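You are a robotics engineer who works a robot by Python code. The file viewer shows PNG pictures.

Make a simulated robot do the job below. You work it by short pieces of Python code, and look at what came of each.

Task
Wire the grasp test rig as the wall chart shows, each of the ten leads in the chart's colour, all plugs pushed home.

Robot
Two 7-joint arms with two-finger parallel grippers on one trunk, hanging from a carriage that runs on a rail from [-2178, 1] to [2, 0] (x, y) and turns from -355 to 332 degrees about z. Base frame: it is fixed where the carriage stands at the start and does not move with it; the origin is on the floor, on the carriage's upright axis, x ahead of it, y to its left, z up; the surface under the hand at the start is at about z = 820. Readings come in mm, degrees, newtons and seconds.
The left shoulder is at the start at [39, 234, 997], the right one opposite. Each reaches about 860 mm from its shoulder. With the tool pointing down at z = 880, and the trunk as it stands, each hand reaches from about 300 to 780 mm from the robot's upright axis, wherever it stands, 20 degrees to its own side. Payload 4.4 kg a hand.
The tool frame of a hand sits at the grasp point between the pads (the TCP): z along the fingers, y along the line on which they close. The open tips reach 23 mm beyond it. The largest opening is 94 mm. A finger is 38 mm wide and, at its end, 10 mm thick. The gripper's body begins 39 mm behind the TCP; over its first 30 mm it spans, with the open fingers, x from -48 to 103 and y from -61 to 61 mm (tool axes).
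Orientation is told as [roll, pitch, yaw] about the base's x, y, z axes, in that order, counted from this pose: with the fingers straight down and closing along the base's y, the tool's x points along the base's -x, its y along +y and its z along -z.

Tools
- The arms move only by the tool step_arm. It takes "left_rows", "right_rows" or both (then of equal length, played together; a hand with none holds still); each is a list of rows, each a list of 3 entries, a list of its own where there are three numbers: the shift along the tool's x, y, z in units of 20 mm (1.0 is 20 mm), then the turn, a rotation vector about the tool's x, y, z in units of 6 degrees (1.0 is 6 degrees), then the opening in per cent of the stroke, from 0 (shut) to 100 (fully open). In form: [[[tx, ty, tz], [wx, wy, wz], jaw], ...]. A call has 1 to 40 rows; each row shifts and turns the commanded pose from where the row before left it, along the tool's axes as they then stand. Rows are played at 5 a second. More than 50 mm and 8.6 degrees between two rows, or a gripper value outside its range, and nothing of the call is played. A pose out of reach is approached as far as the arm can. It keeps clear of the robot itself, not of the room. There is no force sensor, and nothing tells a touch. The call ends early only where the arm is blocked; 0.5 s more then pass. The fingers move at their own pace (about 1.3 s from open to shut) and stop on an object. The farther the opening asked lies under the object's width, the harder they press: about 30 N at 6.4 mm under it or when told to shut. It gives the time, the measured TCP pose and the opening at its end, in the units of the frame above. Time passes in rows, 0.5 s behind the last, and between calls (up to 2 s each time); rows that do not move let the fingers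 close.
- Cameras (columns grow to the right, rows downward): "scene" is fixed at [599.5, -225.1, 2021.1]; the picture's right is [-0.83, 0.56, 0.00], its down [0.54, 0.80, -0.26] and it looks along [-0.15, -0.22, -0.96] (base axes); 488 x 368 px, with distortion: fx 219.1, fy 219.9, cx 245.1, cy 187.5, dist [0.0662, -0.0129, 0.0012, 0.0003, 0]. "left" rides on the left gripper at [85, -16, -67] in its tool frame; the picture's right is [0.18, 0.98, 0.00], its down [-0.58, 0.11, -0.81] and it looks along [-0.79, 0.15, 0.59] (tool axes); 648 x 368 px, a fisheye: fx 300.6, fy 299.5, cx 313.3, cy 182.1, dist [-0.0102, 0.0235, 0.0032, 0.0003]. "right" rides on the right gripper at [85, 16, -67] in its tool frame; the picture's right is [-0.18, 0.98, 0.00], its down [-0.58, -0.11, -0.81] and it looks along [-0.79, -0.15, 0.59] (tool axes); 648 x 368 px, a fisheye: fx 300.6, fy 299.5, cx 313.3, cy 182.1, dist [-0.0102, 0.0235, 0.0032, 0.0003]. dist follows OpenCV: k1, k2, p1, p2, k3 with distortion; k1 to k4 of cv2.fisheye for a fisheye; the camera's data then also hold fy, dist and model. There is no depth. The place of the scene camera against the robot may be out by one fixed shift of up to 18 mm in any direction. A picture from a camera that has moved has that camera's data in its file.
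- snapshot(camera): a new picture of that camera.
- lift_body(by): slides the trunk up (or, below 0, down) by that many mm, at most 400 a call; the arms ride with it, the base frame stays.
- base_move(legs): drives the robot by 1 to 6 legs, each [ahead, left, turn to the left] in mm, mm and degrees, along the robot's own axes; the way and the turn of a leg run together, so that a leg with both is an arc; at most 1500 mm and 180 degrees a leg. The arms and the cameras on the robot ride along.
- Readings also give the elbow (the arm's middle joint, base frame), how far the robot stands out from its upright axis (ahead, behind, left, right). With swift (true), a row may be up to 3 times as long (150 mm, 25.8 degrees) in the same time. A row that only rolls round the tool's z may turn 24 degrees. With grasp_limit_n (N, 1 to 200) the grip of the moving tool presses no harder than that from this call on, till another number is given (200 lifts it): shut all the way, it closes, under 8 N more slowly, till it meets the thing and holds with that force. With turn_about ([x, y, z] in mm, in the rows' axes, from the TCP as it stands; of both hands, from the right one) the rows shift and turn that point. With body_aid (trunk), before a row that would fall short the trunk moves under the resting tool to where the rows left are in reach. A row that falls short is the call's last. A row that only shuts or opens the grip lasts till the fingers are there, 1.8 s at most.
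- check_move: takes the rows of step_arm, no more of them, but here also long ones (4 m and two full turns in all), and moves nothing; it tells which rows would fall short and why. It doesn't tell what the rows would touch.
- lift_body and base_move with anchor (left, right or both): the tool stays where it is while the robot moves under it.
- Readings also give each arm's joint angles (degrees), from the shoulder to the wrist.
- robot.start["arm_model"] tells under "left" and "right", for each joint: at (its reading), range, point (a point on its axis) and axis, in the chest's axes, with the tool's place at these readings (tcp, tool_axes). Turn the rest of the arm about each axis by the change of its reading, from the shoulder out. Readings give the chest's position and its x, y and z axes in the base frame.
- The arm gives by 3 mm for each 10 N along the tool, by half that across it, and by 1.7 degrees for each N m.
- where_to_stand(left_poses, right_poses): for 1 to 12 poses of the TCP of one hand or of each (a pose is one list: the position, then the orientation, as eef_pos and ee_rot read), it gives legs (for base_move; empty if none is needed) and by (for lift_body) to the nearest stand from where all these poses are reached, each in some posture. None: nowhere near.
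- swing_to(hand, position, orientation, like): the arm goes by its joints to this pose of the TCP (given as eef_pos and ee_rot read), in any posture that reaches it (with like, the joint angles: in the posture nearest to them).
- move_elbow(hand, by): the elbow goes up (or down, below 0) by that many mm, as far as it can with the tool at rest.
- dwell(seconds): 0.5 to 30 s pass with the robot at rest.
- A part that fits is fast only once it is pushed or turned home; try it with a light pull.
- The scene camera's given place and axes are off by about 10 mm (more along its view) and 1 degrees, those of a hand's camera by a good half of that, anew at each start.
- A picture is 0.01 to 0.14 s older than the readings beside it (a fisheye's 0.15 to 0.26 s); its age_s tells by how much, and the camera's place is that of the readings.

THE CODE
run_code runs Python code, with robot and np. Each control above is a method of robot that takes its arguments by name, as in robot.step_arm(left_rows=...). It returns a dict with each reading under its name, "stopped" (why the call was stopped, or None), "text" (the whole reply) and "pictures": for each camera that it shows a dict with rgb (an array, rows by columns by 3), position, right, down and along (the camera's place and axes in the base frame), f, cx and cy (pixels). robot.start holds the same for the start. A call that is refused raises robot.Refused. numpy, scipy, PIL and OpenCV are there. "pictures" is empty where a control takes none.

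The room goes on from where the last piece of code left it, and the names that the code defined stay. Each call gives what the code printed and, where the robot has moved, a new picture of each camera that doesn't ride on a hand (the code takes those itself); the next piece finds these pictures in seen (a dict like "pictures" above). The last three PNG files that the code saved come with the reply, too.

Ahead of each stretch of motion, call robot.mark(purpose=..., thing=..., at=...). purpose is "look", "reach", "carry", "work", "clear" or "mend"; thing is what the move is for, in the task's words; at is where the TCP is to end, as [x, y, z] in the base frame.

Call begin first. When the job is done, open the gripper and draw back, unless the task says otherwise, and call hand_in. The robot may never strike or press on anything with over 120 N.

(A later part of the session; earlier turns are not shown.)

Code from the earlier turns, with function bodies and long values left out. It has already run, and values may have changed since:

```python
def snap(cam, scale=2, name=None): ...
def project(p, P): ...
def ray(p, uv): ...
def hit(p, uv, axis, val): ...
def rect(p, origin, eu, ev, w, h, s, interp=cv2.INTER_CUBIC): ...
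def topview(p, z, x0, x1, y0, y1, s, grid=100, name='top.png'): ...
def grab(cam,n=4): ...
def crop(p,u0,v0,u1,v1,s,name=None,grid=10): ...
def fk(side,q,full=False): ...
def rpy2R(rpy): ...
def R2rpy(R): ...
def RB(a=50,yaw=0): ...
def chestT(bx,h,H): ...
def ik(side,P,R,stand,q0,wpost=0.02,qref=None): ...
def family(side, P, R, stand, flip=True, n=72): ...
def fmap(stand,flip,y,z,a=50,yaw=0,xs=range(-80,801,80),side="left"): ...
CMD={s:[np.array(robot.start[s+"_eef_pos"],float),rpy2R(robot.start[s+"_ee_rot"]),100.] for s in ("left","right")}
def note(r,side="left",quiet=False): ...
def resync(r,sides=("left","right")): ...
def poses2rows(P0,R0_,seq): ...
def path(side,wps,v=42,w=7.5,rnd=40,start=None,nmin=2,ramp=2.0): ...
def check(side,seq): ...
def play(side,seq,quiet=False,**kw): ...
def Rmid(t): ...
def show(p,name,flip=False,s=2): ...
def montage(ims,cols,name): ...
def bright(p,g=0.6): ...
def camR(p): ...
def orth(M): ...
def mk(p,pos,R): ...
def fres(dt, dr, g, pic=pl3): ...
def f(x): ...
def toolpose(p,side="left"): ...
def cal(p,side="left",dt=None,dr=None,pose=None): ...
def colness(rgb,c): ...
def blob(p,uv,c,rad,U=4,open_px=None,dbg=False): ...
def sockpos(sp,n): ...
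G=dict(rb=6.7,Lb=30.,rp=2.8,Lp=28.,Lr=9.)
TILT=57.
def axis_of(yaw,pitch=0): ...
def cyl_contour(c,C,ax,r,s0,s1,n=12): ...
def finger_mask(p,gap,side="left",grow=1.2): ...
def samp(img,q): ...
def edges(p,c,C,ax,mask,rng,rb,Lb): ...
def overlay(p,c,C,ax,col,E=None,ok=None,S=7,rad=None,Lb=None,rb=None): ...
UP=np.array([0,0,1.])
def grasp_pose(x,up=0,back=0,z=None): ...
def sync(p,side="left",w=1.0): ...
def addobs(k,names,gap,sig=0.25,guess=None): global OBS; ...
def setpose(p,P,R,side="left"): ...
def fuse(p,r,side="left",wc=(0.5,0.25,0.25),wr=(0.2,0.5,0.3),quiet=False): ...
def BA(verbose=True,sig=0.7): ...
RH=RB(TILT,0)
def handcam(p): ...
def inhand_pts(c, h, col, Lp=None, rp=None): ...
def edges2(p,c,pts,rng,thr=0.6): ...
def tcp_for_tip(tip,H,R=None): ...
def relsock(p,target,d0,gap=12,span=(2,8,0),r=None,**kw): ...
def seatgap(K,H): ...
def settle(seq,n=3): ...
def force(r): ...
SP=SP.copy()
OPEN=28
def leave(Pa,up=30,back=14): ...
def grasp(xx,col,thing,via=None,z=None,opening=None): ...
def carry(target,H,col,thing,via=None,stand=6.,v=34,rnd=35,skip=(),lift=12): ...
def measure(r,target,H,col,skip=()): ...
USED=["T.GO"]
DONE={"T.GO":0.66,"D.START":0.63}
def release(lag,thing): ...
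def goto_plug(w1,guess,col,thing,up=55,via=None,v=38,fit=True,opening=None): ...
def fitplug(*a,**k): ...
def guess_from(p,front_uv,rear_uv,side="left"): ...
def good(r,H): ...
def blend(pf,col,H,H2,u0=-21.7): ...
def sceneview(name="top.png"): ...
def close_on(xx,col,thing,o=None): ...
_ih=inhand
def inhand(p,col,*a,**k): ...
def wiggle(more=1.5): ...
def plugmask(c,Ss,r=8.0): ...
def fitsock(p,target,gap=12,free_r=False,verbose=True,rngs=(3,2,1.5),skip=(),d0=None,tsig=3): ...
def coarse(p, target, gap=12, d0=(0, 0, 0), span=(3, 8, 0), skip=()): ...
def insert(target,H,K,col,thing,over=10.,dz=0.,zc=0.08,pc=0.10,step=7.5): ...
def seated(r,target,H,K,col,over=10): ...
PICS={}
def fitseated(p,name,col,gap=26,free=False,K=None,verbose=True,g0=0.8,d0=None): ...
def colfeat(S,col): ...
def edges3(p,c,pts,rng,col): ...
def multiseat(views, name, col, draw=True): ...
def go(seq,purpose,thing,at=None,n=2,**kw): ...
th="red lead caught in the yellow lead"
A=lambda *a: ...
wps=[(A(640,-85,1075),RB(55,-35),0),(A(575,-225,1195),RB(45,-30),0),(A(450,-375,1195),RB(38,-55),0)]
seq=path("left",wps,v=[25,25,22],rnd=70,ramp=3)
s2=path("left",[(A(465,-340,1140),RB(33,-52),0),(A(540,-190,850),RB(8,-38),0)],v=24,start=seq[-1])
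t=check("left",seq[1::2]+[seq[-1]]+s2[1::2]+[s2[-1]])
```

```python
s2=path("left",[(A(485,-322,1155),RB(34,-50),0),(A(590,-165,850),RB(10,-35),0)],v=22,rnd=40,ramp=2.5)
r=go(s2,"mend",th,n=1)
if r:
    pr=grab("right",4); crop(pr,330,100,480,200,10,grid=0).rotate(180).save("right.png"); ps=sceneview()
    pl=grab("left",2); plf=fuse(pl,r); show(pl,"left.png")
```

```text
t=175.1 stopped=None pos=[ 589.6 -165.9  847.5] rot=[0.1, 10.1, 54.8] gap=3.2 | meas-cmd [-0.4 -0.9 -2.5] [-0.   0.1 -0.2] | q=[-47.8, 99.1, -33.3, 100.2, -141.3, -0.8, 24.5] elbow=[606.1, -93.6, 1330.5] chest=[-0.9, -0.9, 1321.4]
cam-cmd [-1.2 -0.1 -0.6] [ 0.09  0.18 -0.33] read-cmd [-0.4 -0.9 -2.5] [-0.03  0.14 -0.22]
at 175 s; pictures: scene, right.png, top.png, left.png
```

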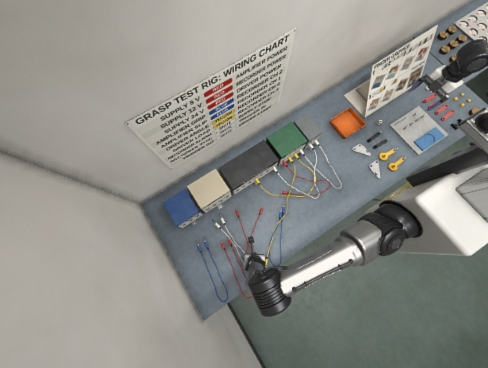

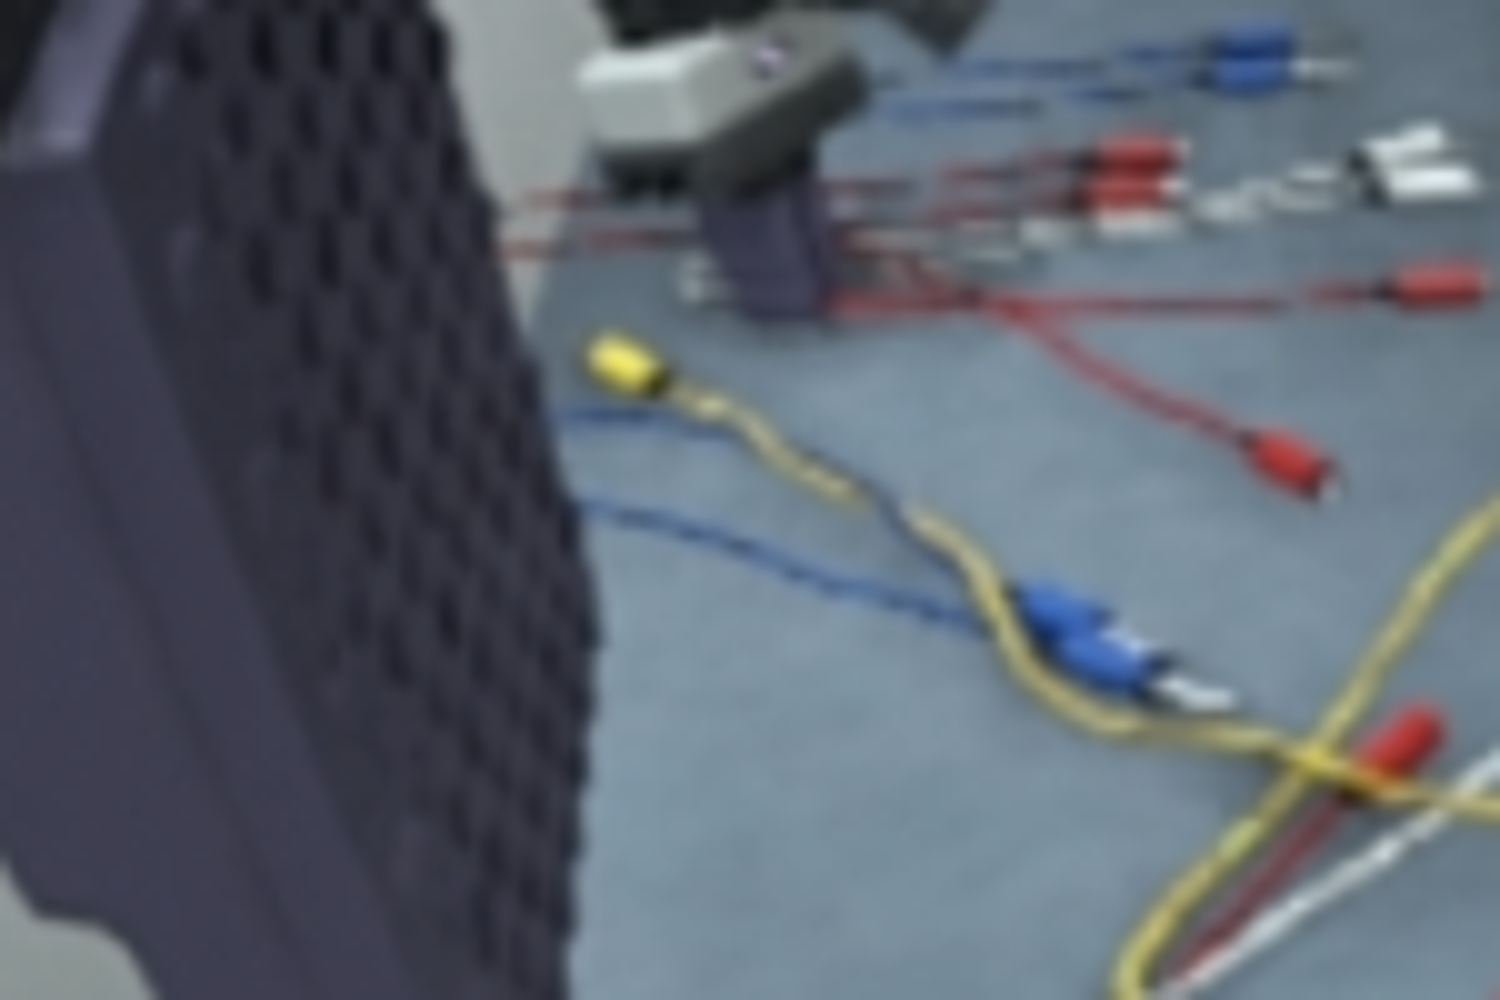

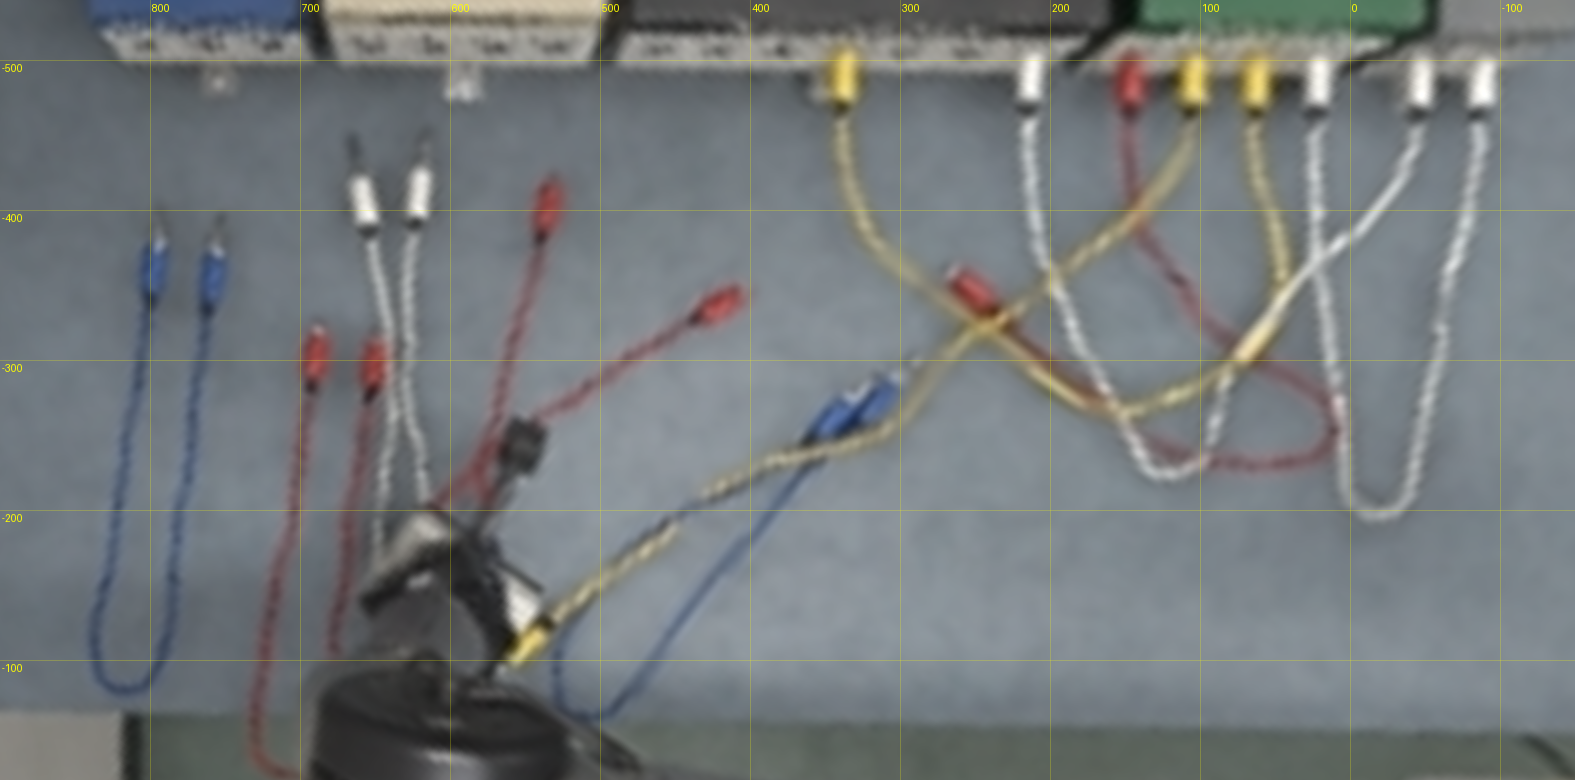

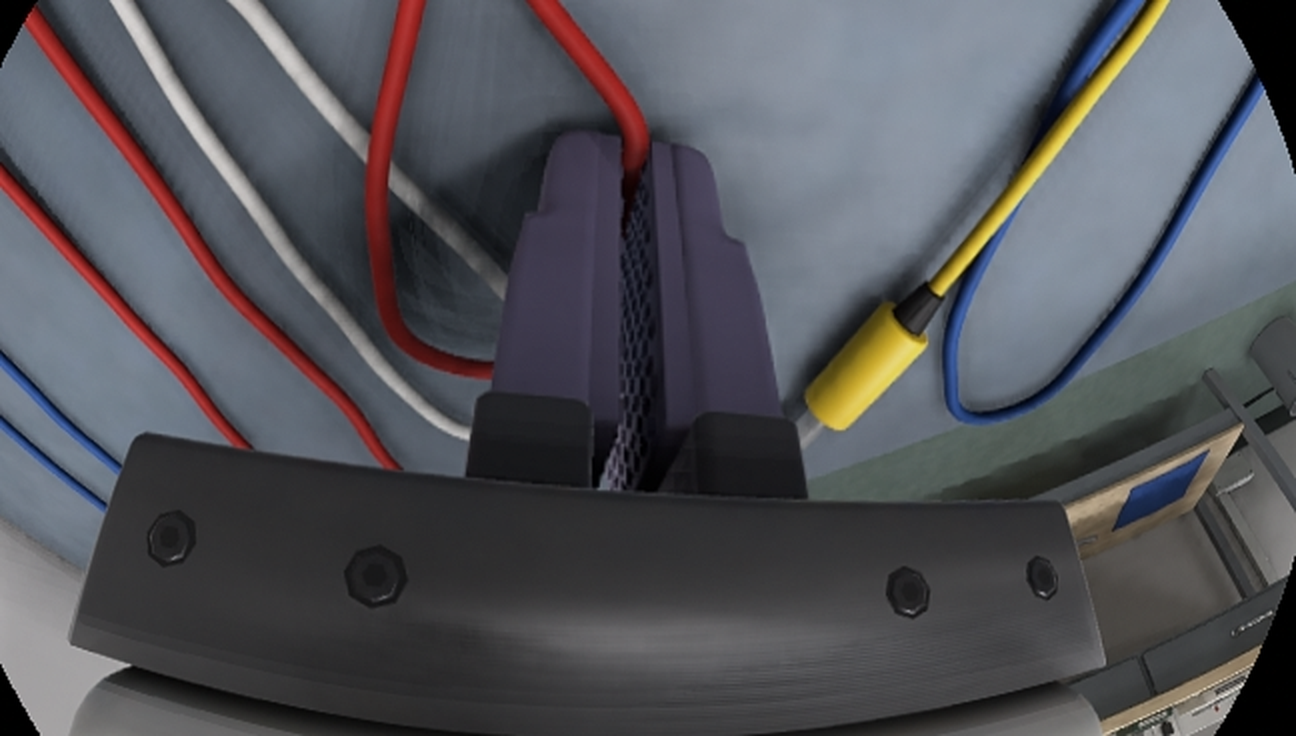

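```python
P0,R0_=CMD["left"][:2]
w1=(P0+[0,-6,45],RB(20,-30),OPEN)
Pg,Rg=grasp_pose((535,-401,-10),60)
seq=[(P0,R0_,OPEN)]+path("left",[w1,(Pg,Rg,OPEN)],v=[24,38],rnd=25,start=(P0,R0_,OPEN)); t=check("left",seq); print(t)
if "every row" in t:
    robot.mark(purpose="clear",thing=th,at=[float(v) for v in P0]); play("left",[(P0,R0_,OPEN)],quiet=True)
    th="red lead, recorder POWER end"
    r,plf,xx,pr=goto_plug(w1,(535,-401,-10),"r",th,up=60)
```

```text
every row is in reach
t=179.1 stopped=None pos=[ 538.  -386.   908.7] rot=[0.1, 57.2, 80.1] gap=26.2 | meas-cmd [-0.1 -2.3 -0.2] [-0.2  0.1  0. ] | q=[7.7, 85.0, -63.2, 98.0, -82.7, -21.9, -18.6] elbow=[602.1, -67.4, 1265.0] chest=[-1.5, -1.0, 1322.5]
cam-cmd [-1.2 -1.8  0.6] [-0.09  0.1   0.12] read-cmd [-0.1 -2.3 -0.2] [-0.19  0.09  0.02]
plug r [ 539.3  -402.3   -13.29    6.86   29.2 ] n [24, 6, 6] med res px 0.15
at 179 s; pictures: scene, left.png, right.png, a.png
```

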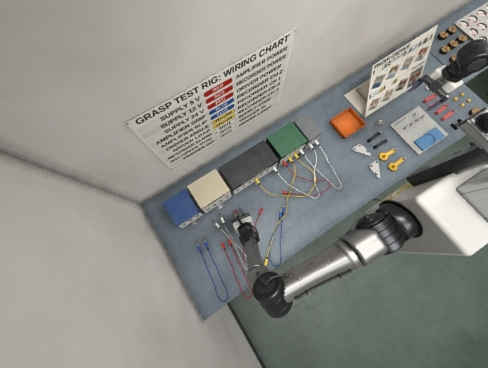

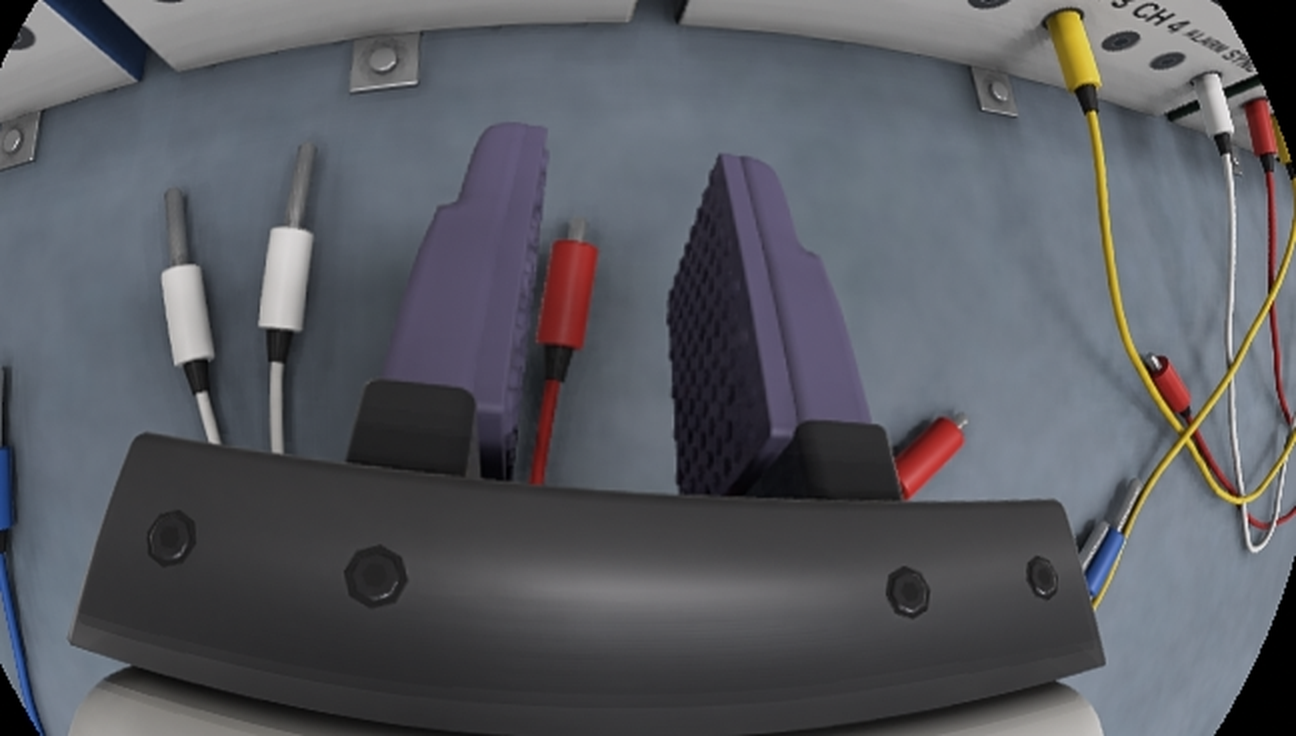

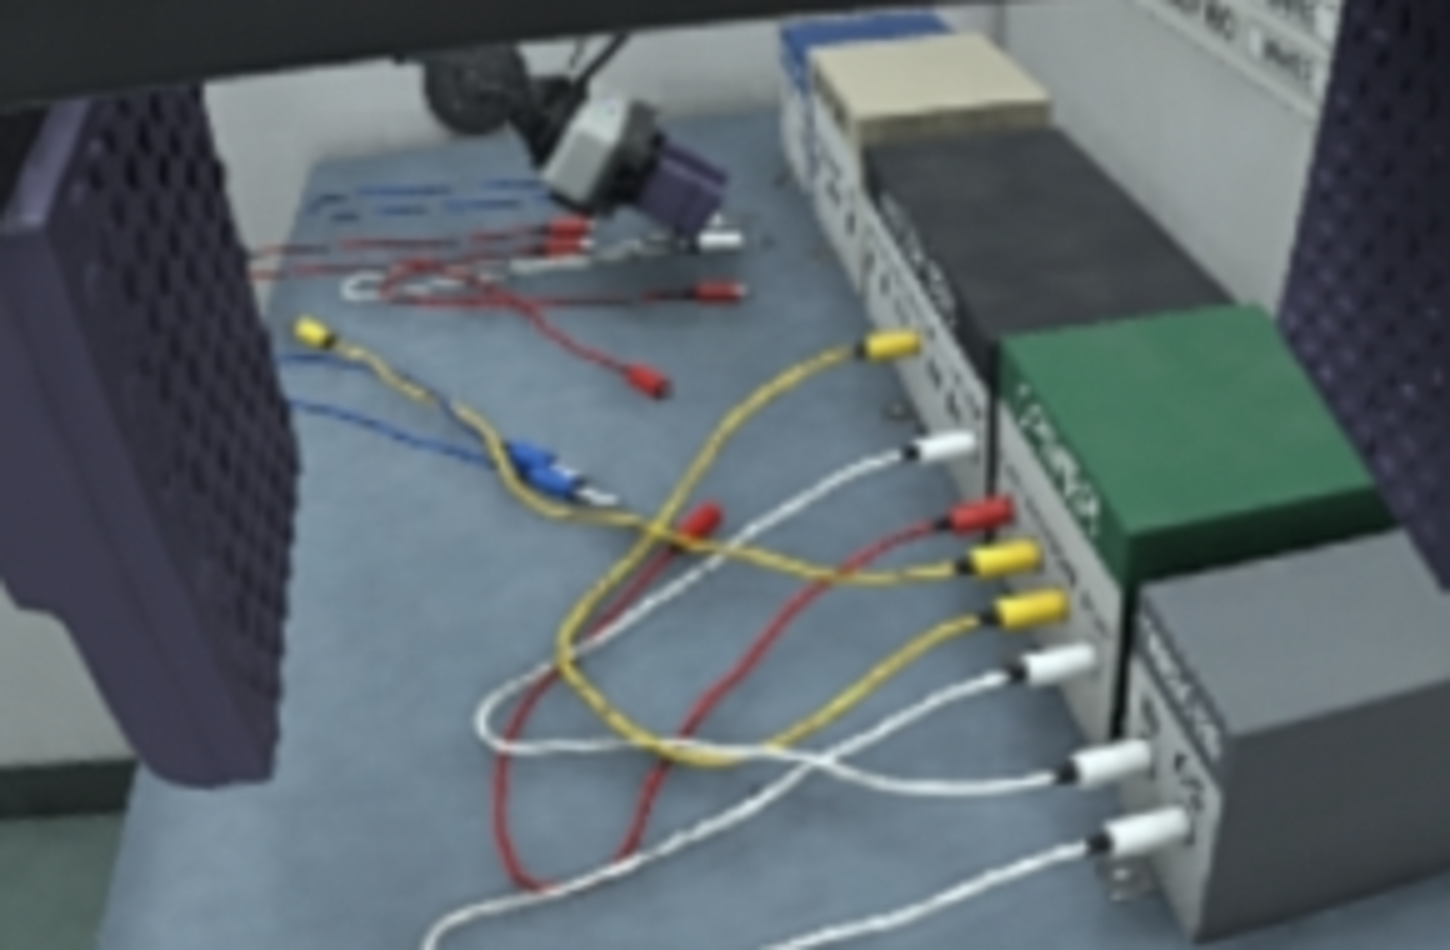

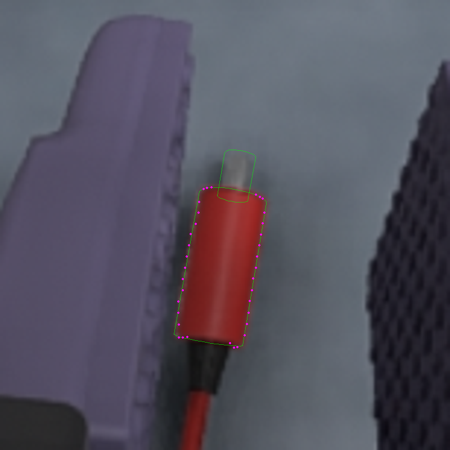

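```python
r,pf,H=grasp(xx,"r",th)
print(good(r,H))
if good(r,H):
    r,pf,H2,K=carry("R.POWER",H,"r",th,v=30,skip=USED)
else:
    H["I"].save("a.png")
```

```text
t=181.3 stopped=None pos=[ 543.6 -384.6  848.7] rot=[-0.6, 57.3, 76.4] gap=12.8 | meas-cmd [ 0.3  0.6 -0.2] [-0.4 -0.2  0.2] | q=[8.5, 76.5, -65.3, 85.7, -103.5, -23.2, -3.1] elbow=[587.5, -71.1, 1210.5] chest=[-1.5, -0.9, 1322.5]
cam-cmd [0.2 0.8 0.1] [-0.36 -0.23  0.16] read-cmd [ 0.3  0.6 -0.2] [-0.37 -0.25  0.2 ]
inhand [  0.63  33.07 -20.49  -0.72   0.  ] tip [  0.19 -42.26 -20.49] {'s': (8, 0.03), 'f': (6, -0.04), 'r': (5, 0.02), 'p': (8, -0.03), 't': (5, 0.63)}
True
t=183.4 stopped=None pos=[ 472.7 -451.7  889.9] rot=[-0.1, 56.9, 89.7] gap=12.8 | meas-cmd [ 1.3  0.4 -0.9] [ 0.1 -0.1 -0.2] | q=[17.8, 73.2, -64.5, 99.8, -32.8, -27.4, -67.4] elbow=[584.3, -98.4, 1199.7] chest=[-1.5, -1.0, 1322.5]
cam-cmd [ 0.4  0.4 -0. ] [ 0.07 -0.2  -0.01] read-cmd [ 1.3  0.4 -0.9] [ 0.1  -0.05 -0.22]
inhand [  0.33  33.03 -20.19  -0.24  -0.  ] tip [  0.18 -42.23 -20.19] {'s': (8, -0.05), 'f': (6, -0.0), 'r': (4, -0.06), 't': (5, 0.7)}
sock R.POWER [ 0.5  -0.8  -0.57 -0.05  0.07  0.03  9.01] sd [0.04 0.03 0.05] {'S.12V': 36, 'S.24V': 36, 'S.STOP': 36, 'R.POWER': 29, 'R.CH1': 36, 'R.CH2': 36, 'R.CH3': 25} med 0.09
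socket-tip [ 0.11 -7.06 -0.6 ] S [ 472.09 -501.2   869.73]
at 183 s; pictures: scene, a.png
```

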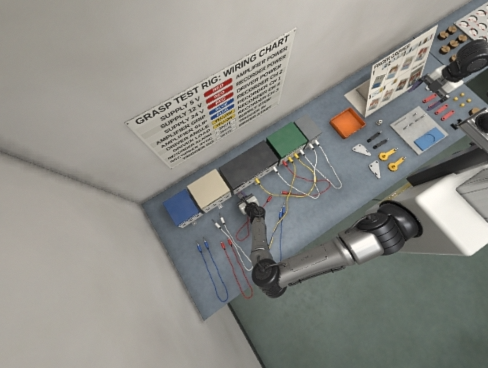

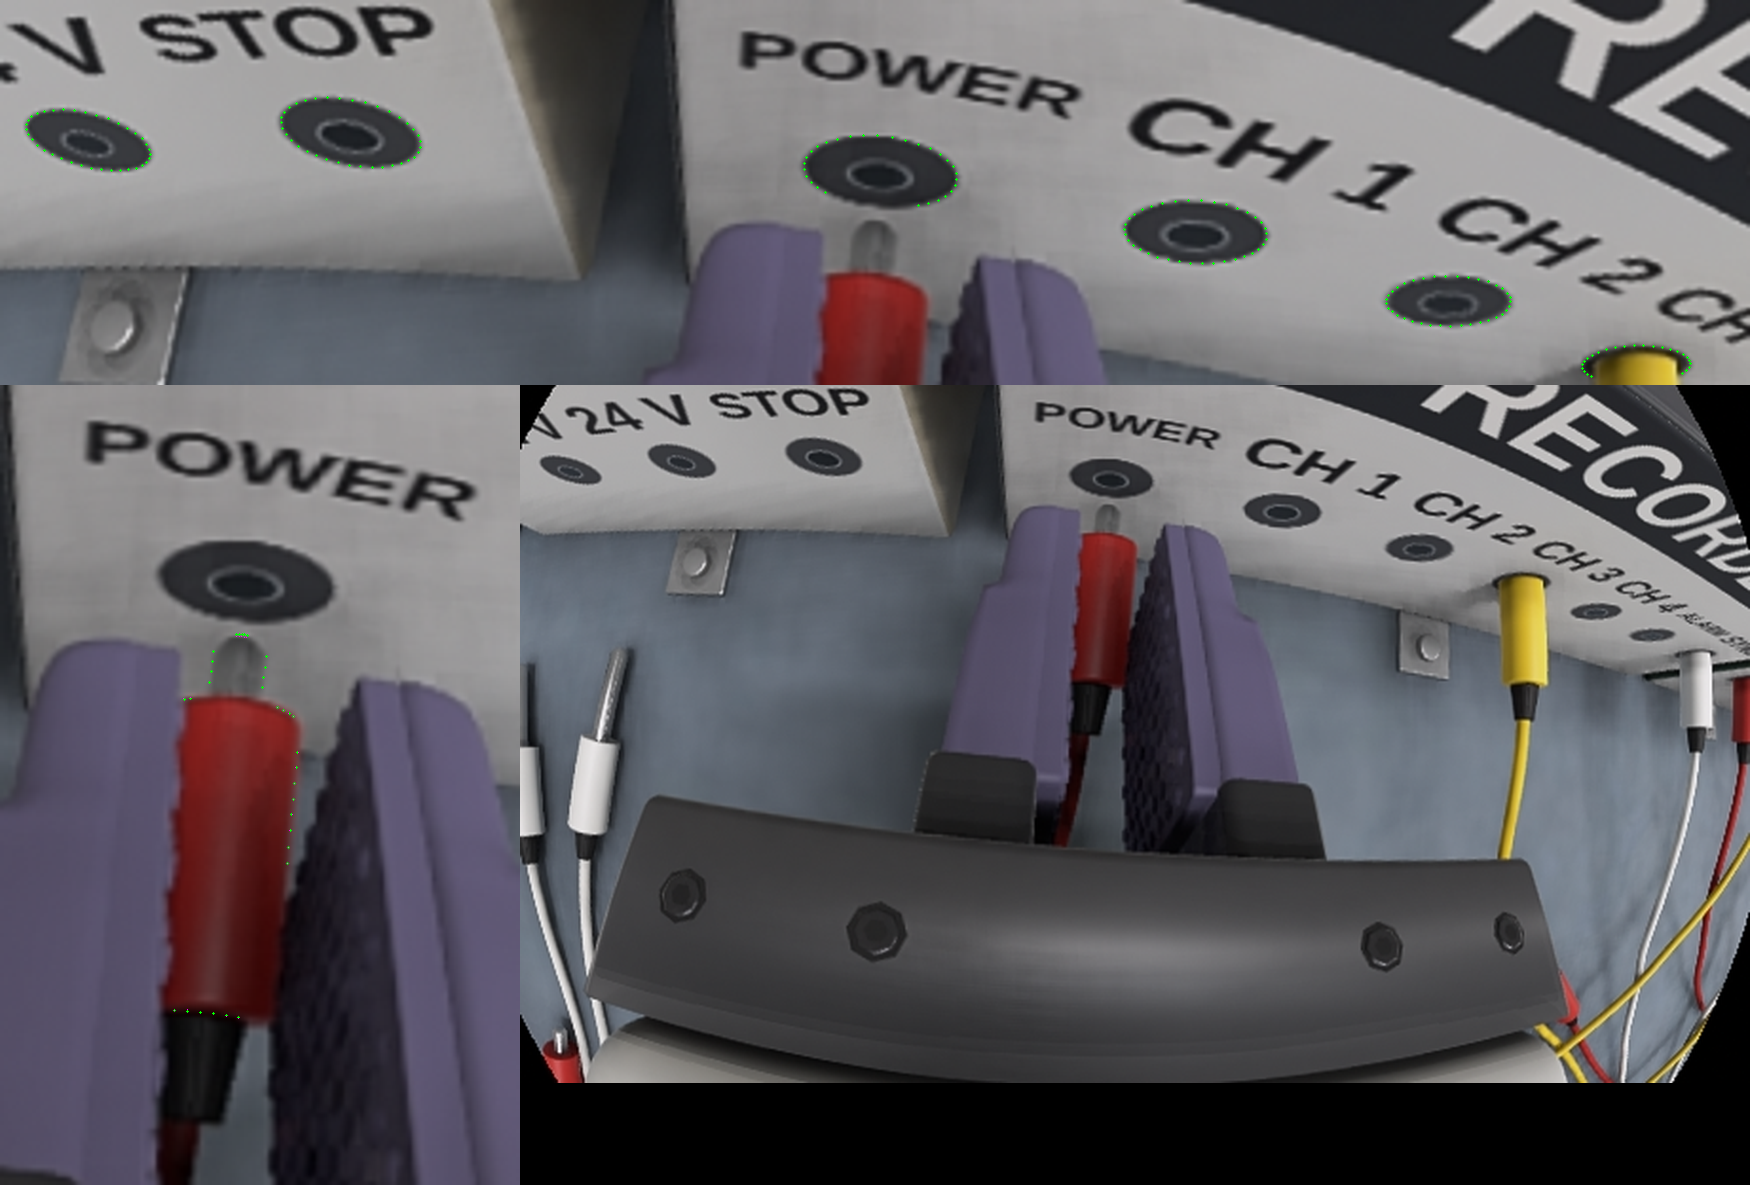

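```python
H2=blend(pf,"r",H,H2)
r,lag,gap,H3=insert("R.POWER",H2,K,"r",th,zc=0.13,step=5)
```

```text
inhand [  0.23  33.22 -20.79  -0.24   0.01] tip [  0.08 -42.42 -20.79] {'s': (8, -0.03), 'f': (6, -0.12), 'r': (4, -0.34), 't': (5, 0.46)}
t=185.3 stopped=None pos=[ 472.5 -467.1  890.1] rot=[0.7, 56.8, 90.3] gap=12.8 | meas-cmd [ 0.5 10.9 -1.7] [ 1.2  0.4 -0.3] | q=[20.5, 71.5, -64.9, 97.3, -29.9, -25.4, -70.1] elbow=[578.9, -109.7, 1192.8] chest=[-0.8, 2.3, 1323.4]
sock R.POWER [  0.11 -10.99   1.54  -0.05   0.12  -0.02   9.03] sd [0.06 0.03 0.06] {'S.24V': 36, 'S.STOP': 36, 'R.POWER': 13, 'R.CH1': 34, 'R.CH2': 36, 'R.CH3': 24} med 0.09
inhand [  0.37  32.47 -18.36  -0.12]
trunk [ 0.155 -0.012  0.011] hand minus command [ 0.4  10.19 -2.11] FACE minus socket [0.35 1.   1.51]
hand z moved -0.81
at 185 s; pictures: scene, a.png
```

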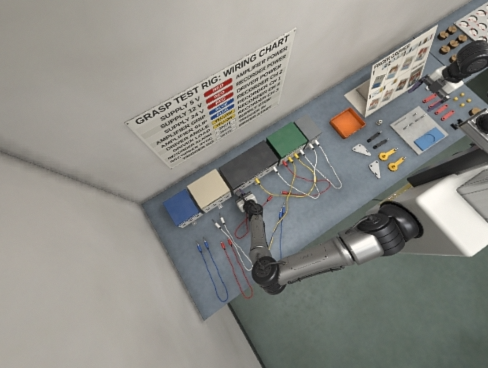

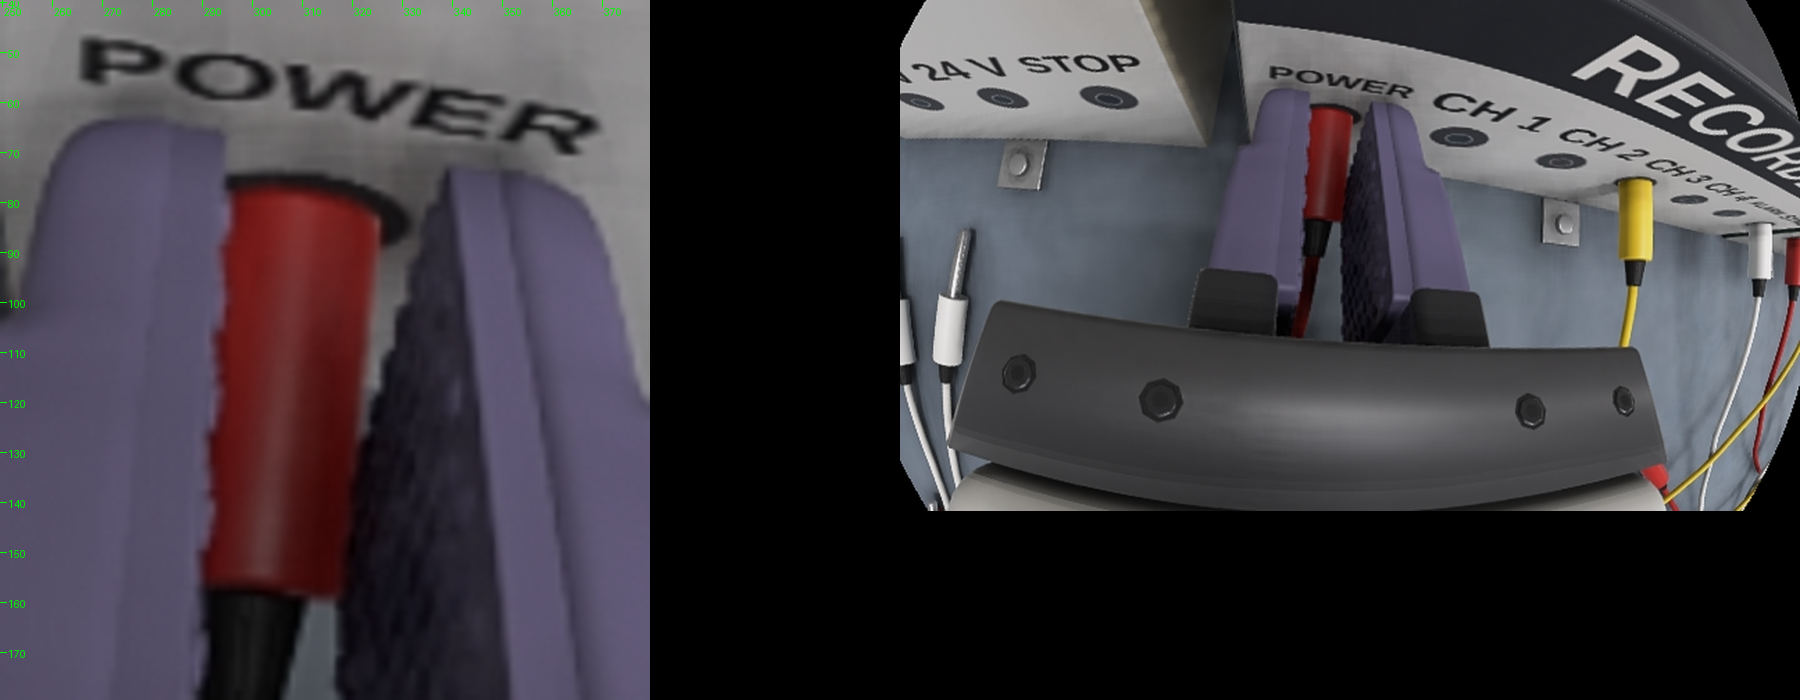

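```python
USED.append("R.POWER"); DONE["R.POWER"]=gap[1]
ps=sceneview()
print(guess_from(plf,(476,214),(452,243)))
```

```text
[ 419.50558219 -340.7547687   -52.65545873]
at 185 s; pictures: top.png
```

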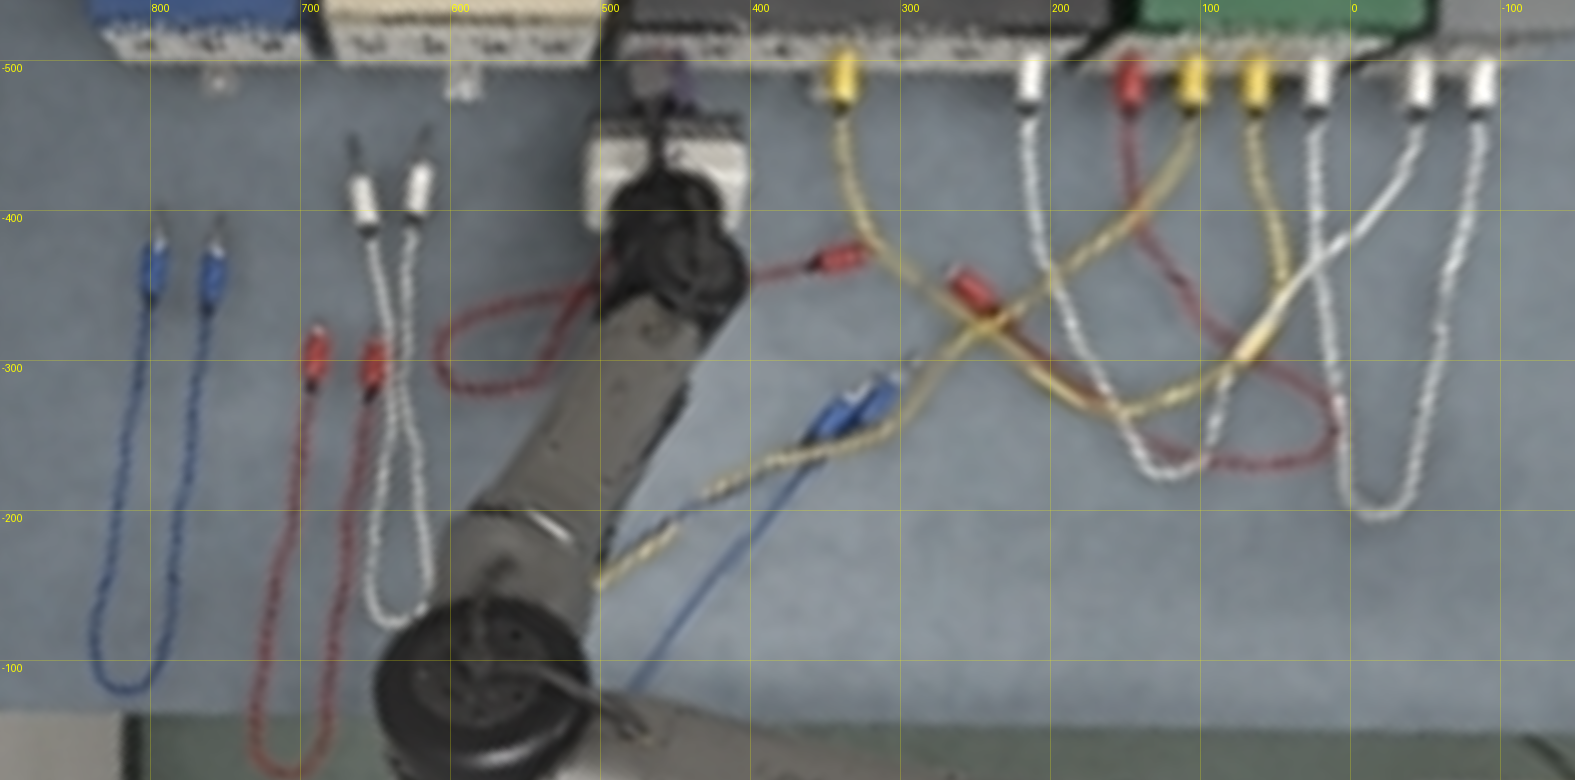

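```python
Pa=CMD["left"][0]+lag+[0,0.5,0]; s1,w1=leave(Pa)
Pg,Rg=grasp_pose((344,-368,-78),60)
seq=s1+path("left",[w1,(A(430,-400,928),RB(TILT,-30),OPEN),(Pg,Rg,OPEN),(Pg-UP*60,Rg,OPEN)],v=[24,38,38,22],rnd=25,start=s1[-1]); t=check("left",seq); print(len(seq),t)
if "every row" in t:
    w1=release(lag,th); th="red lead, 12 V end"
    r,plf,xx,pr=goto_plug(w1,(344,-368,-78),"r",th,up=60,via=[(A(430,-400,928),RB(TILT,-30),OPEN)])
```

```text
20 every row is in reach
t=190.4 stopped=None pos=[ 360.6 -365.5  908.4] rot=[0.4, 57.4, 12.1] gap=26.5 | meas-cmd [-0.6 -1.2 -0.5] [ 0.1  0.4 -0.2] | q=[-7.9, 62.5, -21.0, 97.1, -58.2, 53.9, -95.3] elbow=[560.9, -48.5, 1136.5] chest=[-1.9, -0.4, 1320.9]
cam-cmd [ 0.4 -0.  -0.6] [ 0.17  0.47 -0.19] read-cmd [-0.6 -1.2 -0.5] [ 0.13  0.44 -0.24]
plug r [ 341.66 -373.34  -75.91    6.69   28.61] n [24, 6, 5] med res px 0.13
at 190 s; pictures: scene, left.png, right.png, a.png
```

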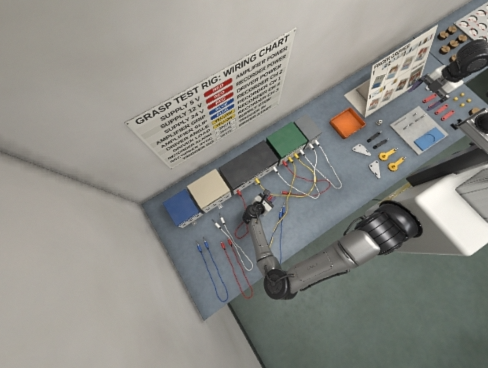

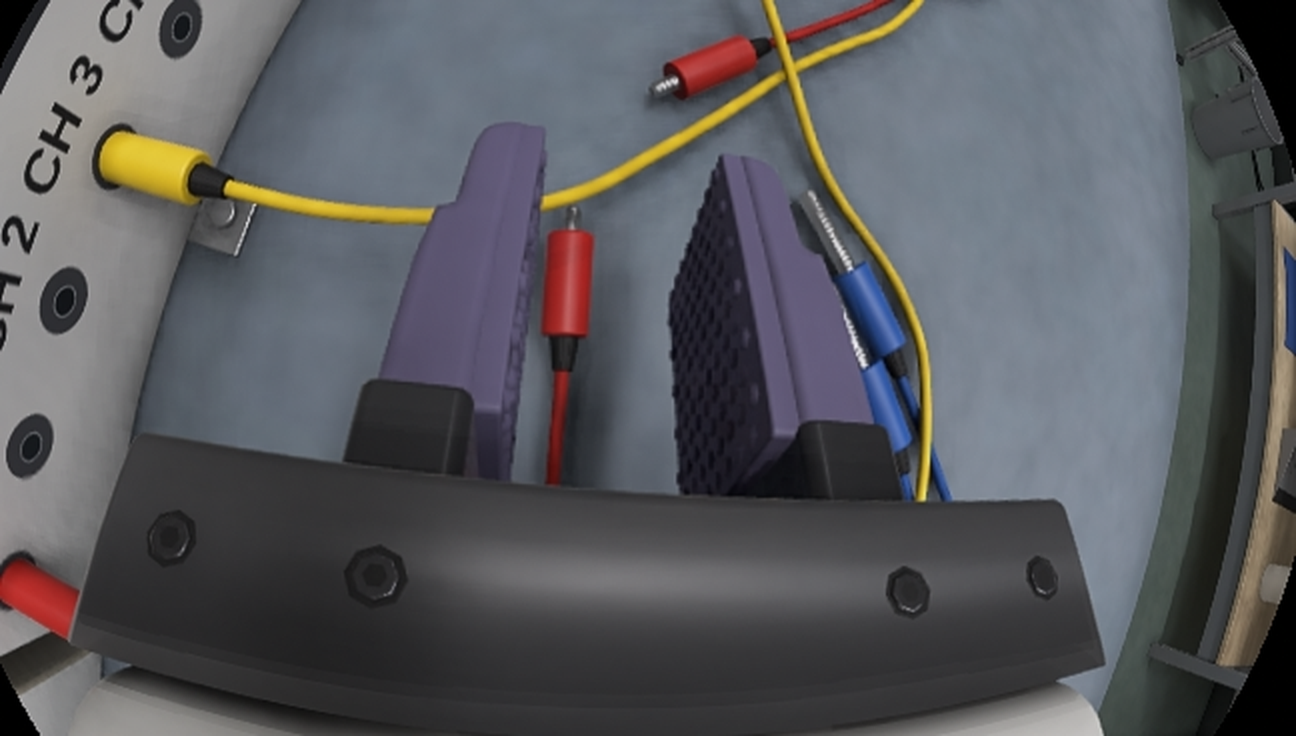

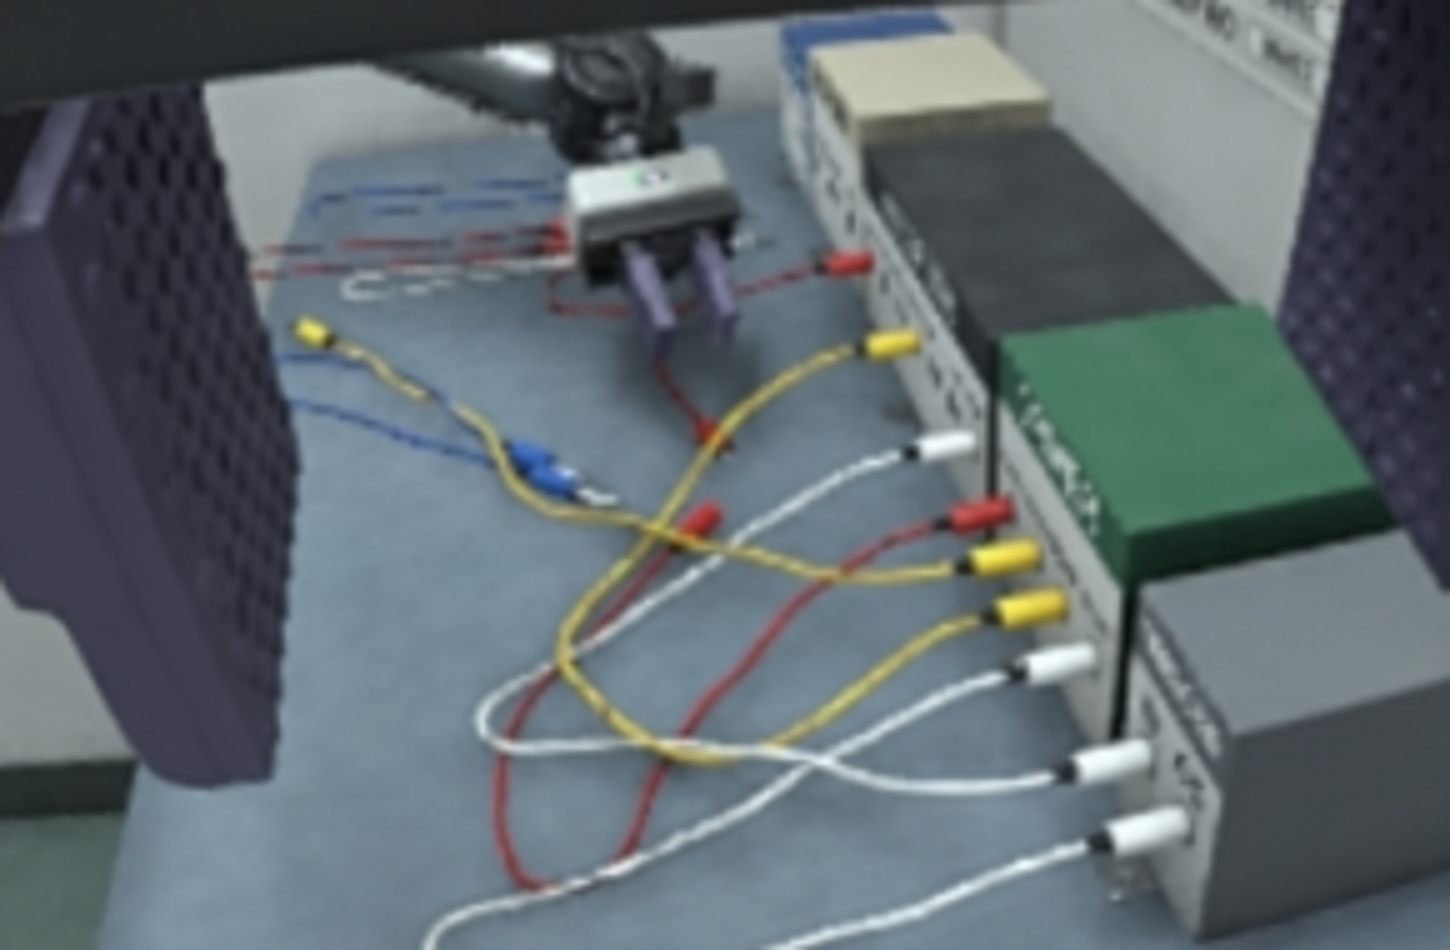

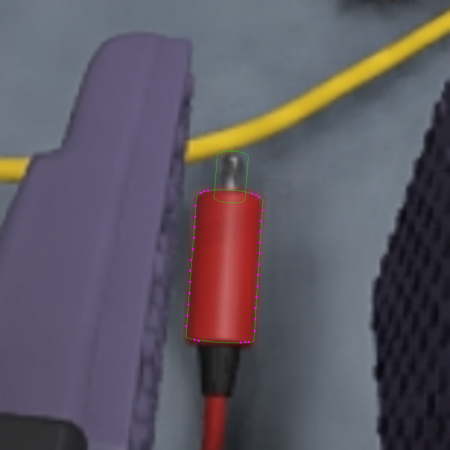

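```python
Pg,Rg=grasp_pose(xx); f_=axis_of(xx[2])
r,pf,H=grasp(xx,"r",th,via=[(Pg-f_*13+UP*30,Rg,OPEN),(Pg-f_*12+UP*5,Rg,OPEN)])
print(good(r,H)); H["I"].save("b.png")
if good(r,H):
    S=sockpos(SP,"S.12V"); Pt=tcp_for_tip(S+[0,6,0],H)
    via=[(Pg-f_*22+UP*12,Rg,0),(A(415,-375,925),RB(TILT,-55),0),(A(520,-400,930),RB(TILT,-15),0),(Pt+[0,28,14],RH,0)]
    out=carry("S.12V",H,"r",th,via=via,v=28,rnd=[12,35,35,18],skip=USED)
    if out: r,pf,H2,K=out
```

```text
t=192.7 stopped=None pos=[ 357.9 -368.9  848.9] rot=[0.0, 56.9, 13.9] gap=12.5 | meas-cmd [-0.8  0.2  0. ] [ 0.  -0.1 -0.2] | q=[-5.1, 55.4, -24.2, 88.2, -61.3, 53.9, -99.6] elbow=[535.6, -53.0, 1095.8] chest=[-1.9, -0.4, 1320.9]
cam-cmd [-0.7 -0.4  1. ] [ 0.11 -0.13 -0.05] read-cmd [-0.8  0.2  0. ] [ 0.02 -0.1  -0.19]
inhand [ -0.17  33.28 -25.29  -0.59  -0.  ] tip [ -0.53 -42.48 -25.29] {'s': (8, 0.02), 'f': (6, 0.01), 'r': (4, 0.06), 'p': (8, -0.08), 't': (2, -0.34)}
False
at 193 s; pictures: scene, b.png
```

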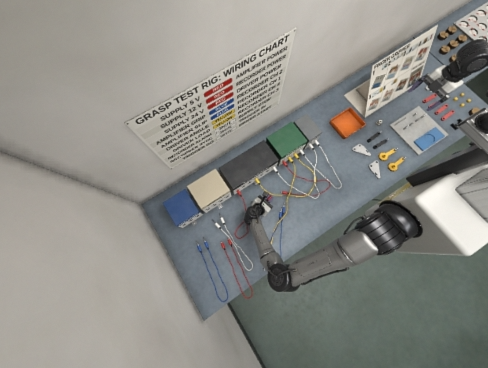

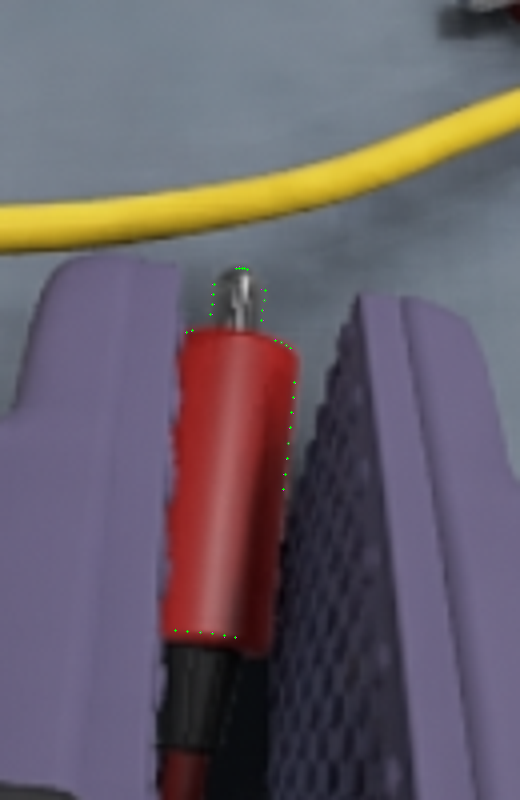

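```python
_e2=edges2
EDGECOL=[None]
def edges2(p,c,pts,rng,thr=0.6):
    E,n,ok=_e2(p,c,pts,rng,thr)
    if EDGECOL[0]:
        E3,n3,ok3=edges3(p,c,pts,rng,EDGECOL[0]); m=np.array([a[3] in "r" for a in pts])
        E[m]=E3[m]; ok[m]=ok3[m]
    return E,n,ok
EDGECOL[0]="r"
H=inhand(pf,"r",h0=(0,32.2,-21.6,0,0))
for k_,p_ in (("prev POWER seated",PICS["R.POWER"]),("D.POWER",PICS["D.POWER"])):
    print(k_); inhand(p_,"r",h0=(0,32.2,-20.6,0,0),pin=False)
montage([H["I"],crop(pf,270,50,350,200,5)],2,"a.png")
```

```text
inhand [  0.39  31.98 -22.22  -0.99   0.  ] tip [ -0.2  -41.18 -22.22] {'s': (8, 0.02), 'f': (6, -0.02), 'r': (6, -0.04), 'p': (8, -0.05), 't': (2, 0.01)}
Traceback (most recent call last):
  File "code110", line 12, in <module>
    for k_,p_ in (("prev POWER seated",PICS["R.POWER"]),("D.POWER",PICS["D.POWER"])):
                                                                   ~~~~^^^^^^^^^^^
KeyError: 'D.POWER'
at 193 s; pictures: none, as the robot has not moved
```

```python
def inhand(p,col,*a,**k):
    rb=G["rb"]; G["rb"]=6.7 if col=="r" else 7.0; EDGECOL[0]=col if col in "rb" else None
    try: return _ih(p,col,*a,**k)
    finally: G["rb"]=rb; EDGECOL[0]=None
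EDGECOL[0]=None
S=sockpos(SP,"S.12V"); Pt=tcp_for_tip(S+[0,6,0],H)
via=[(Pg-f_*22+UP*12,Rg,0),(A(415,-375,925),RB(TILT,-55),0),(A(520,-400,930),RB(TILT,-15),0),(Pt+[0,28,14],RH,0)]
out=carry("S.12V",H,"r",th,via=via,v=28,rnd=[12,35,35,18],skip=USED)
if out: r,pf,H2,K=out
```

```text
t=196.5 stopped=None pos=[ 617.8 -452.5  894.1] rot=[0.2, 57.1, 90.5] gap=12.5 | meas-cmd [1.  0.7 1.6] [-0.1  0.1  0.3] | q=[-9.7, 66.9, -19.6, 78.7, -40.8, 2.5, -70.4] elbow=[574.8, -49.1, 1162.1] chest=[-0.2, 0.0, 1320.7]
cam-cmd [0.2 2.  1.3] [-0.08  0.14  0.37] read-cmd [1.  0.7 1.6] [-0.1   0.11  0.33]
inhand [ -0.01  31.8  -21.72  -0.06   0.  ] tip [ -0.05 -41.   -21.72] {'s': (8, 0.06), 'f': (6, 0.0), 'r': (6, -0.01), 't': (5, 0.05)}
sock S.12V [-0.34 -0.34 -0.44  0.01  0.07  0.    9.06] sd [0.03 0.03 0.05] {'A.GRIP': 36, 'A.SLIP': 36, 'S.5V': 36, 'S.12V': 29, 'S.24V': 36, 'S.STOP': 36, 'R.POWER': 24} med 0.08
socket-tip [-0.97 -7.16 -1.69] S [ 616.24 -500.74  869.86]
at 197 s; pictures: scene, a.png
```

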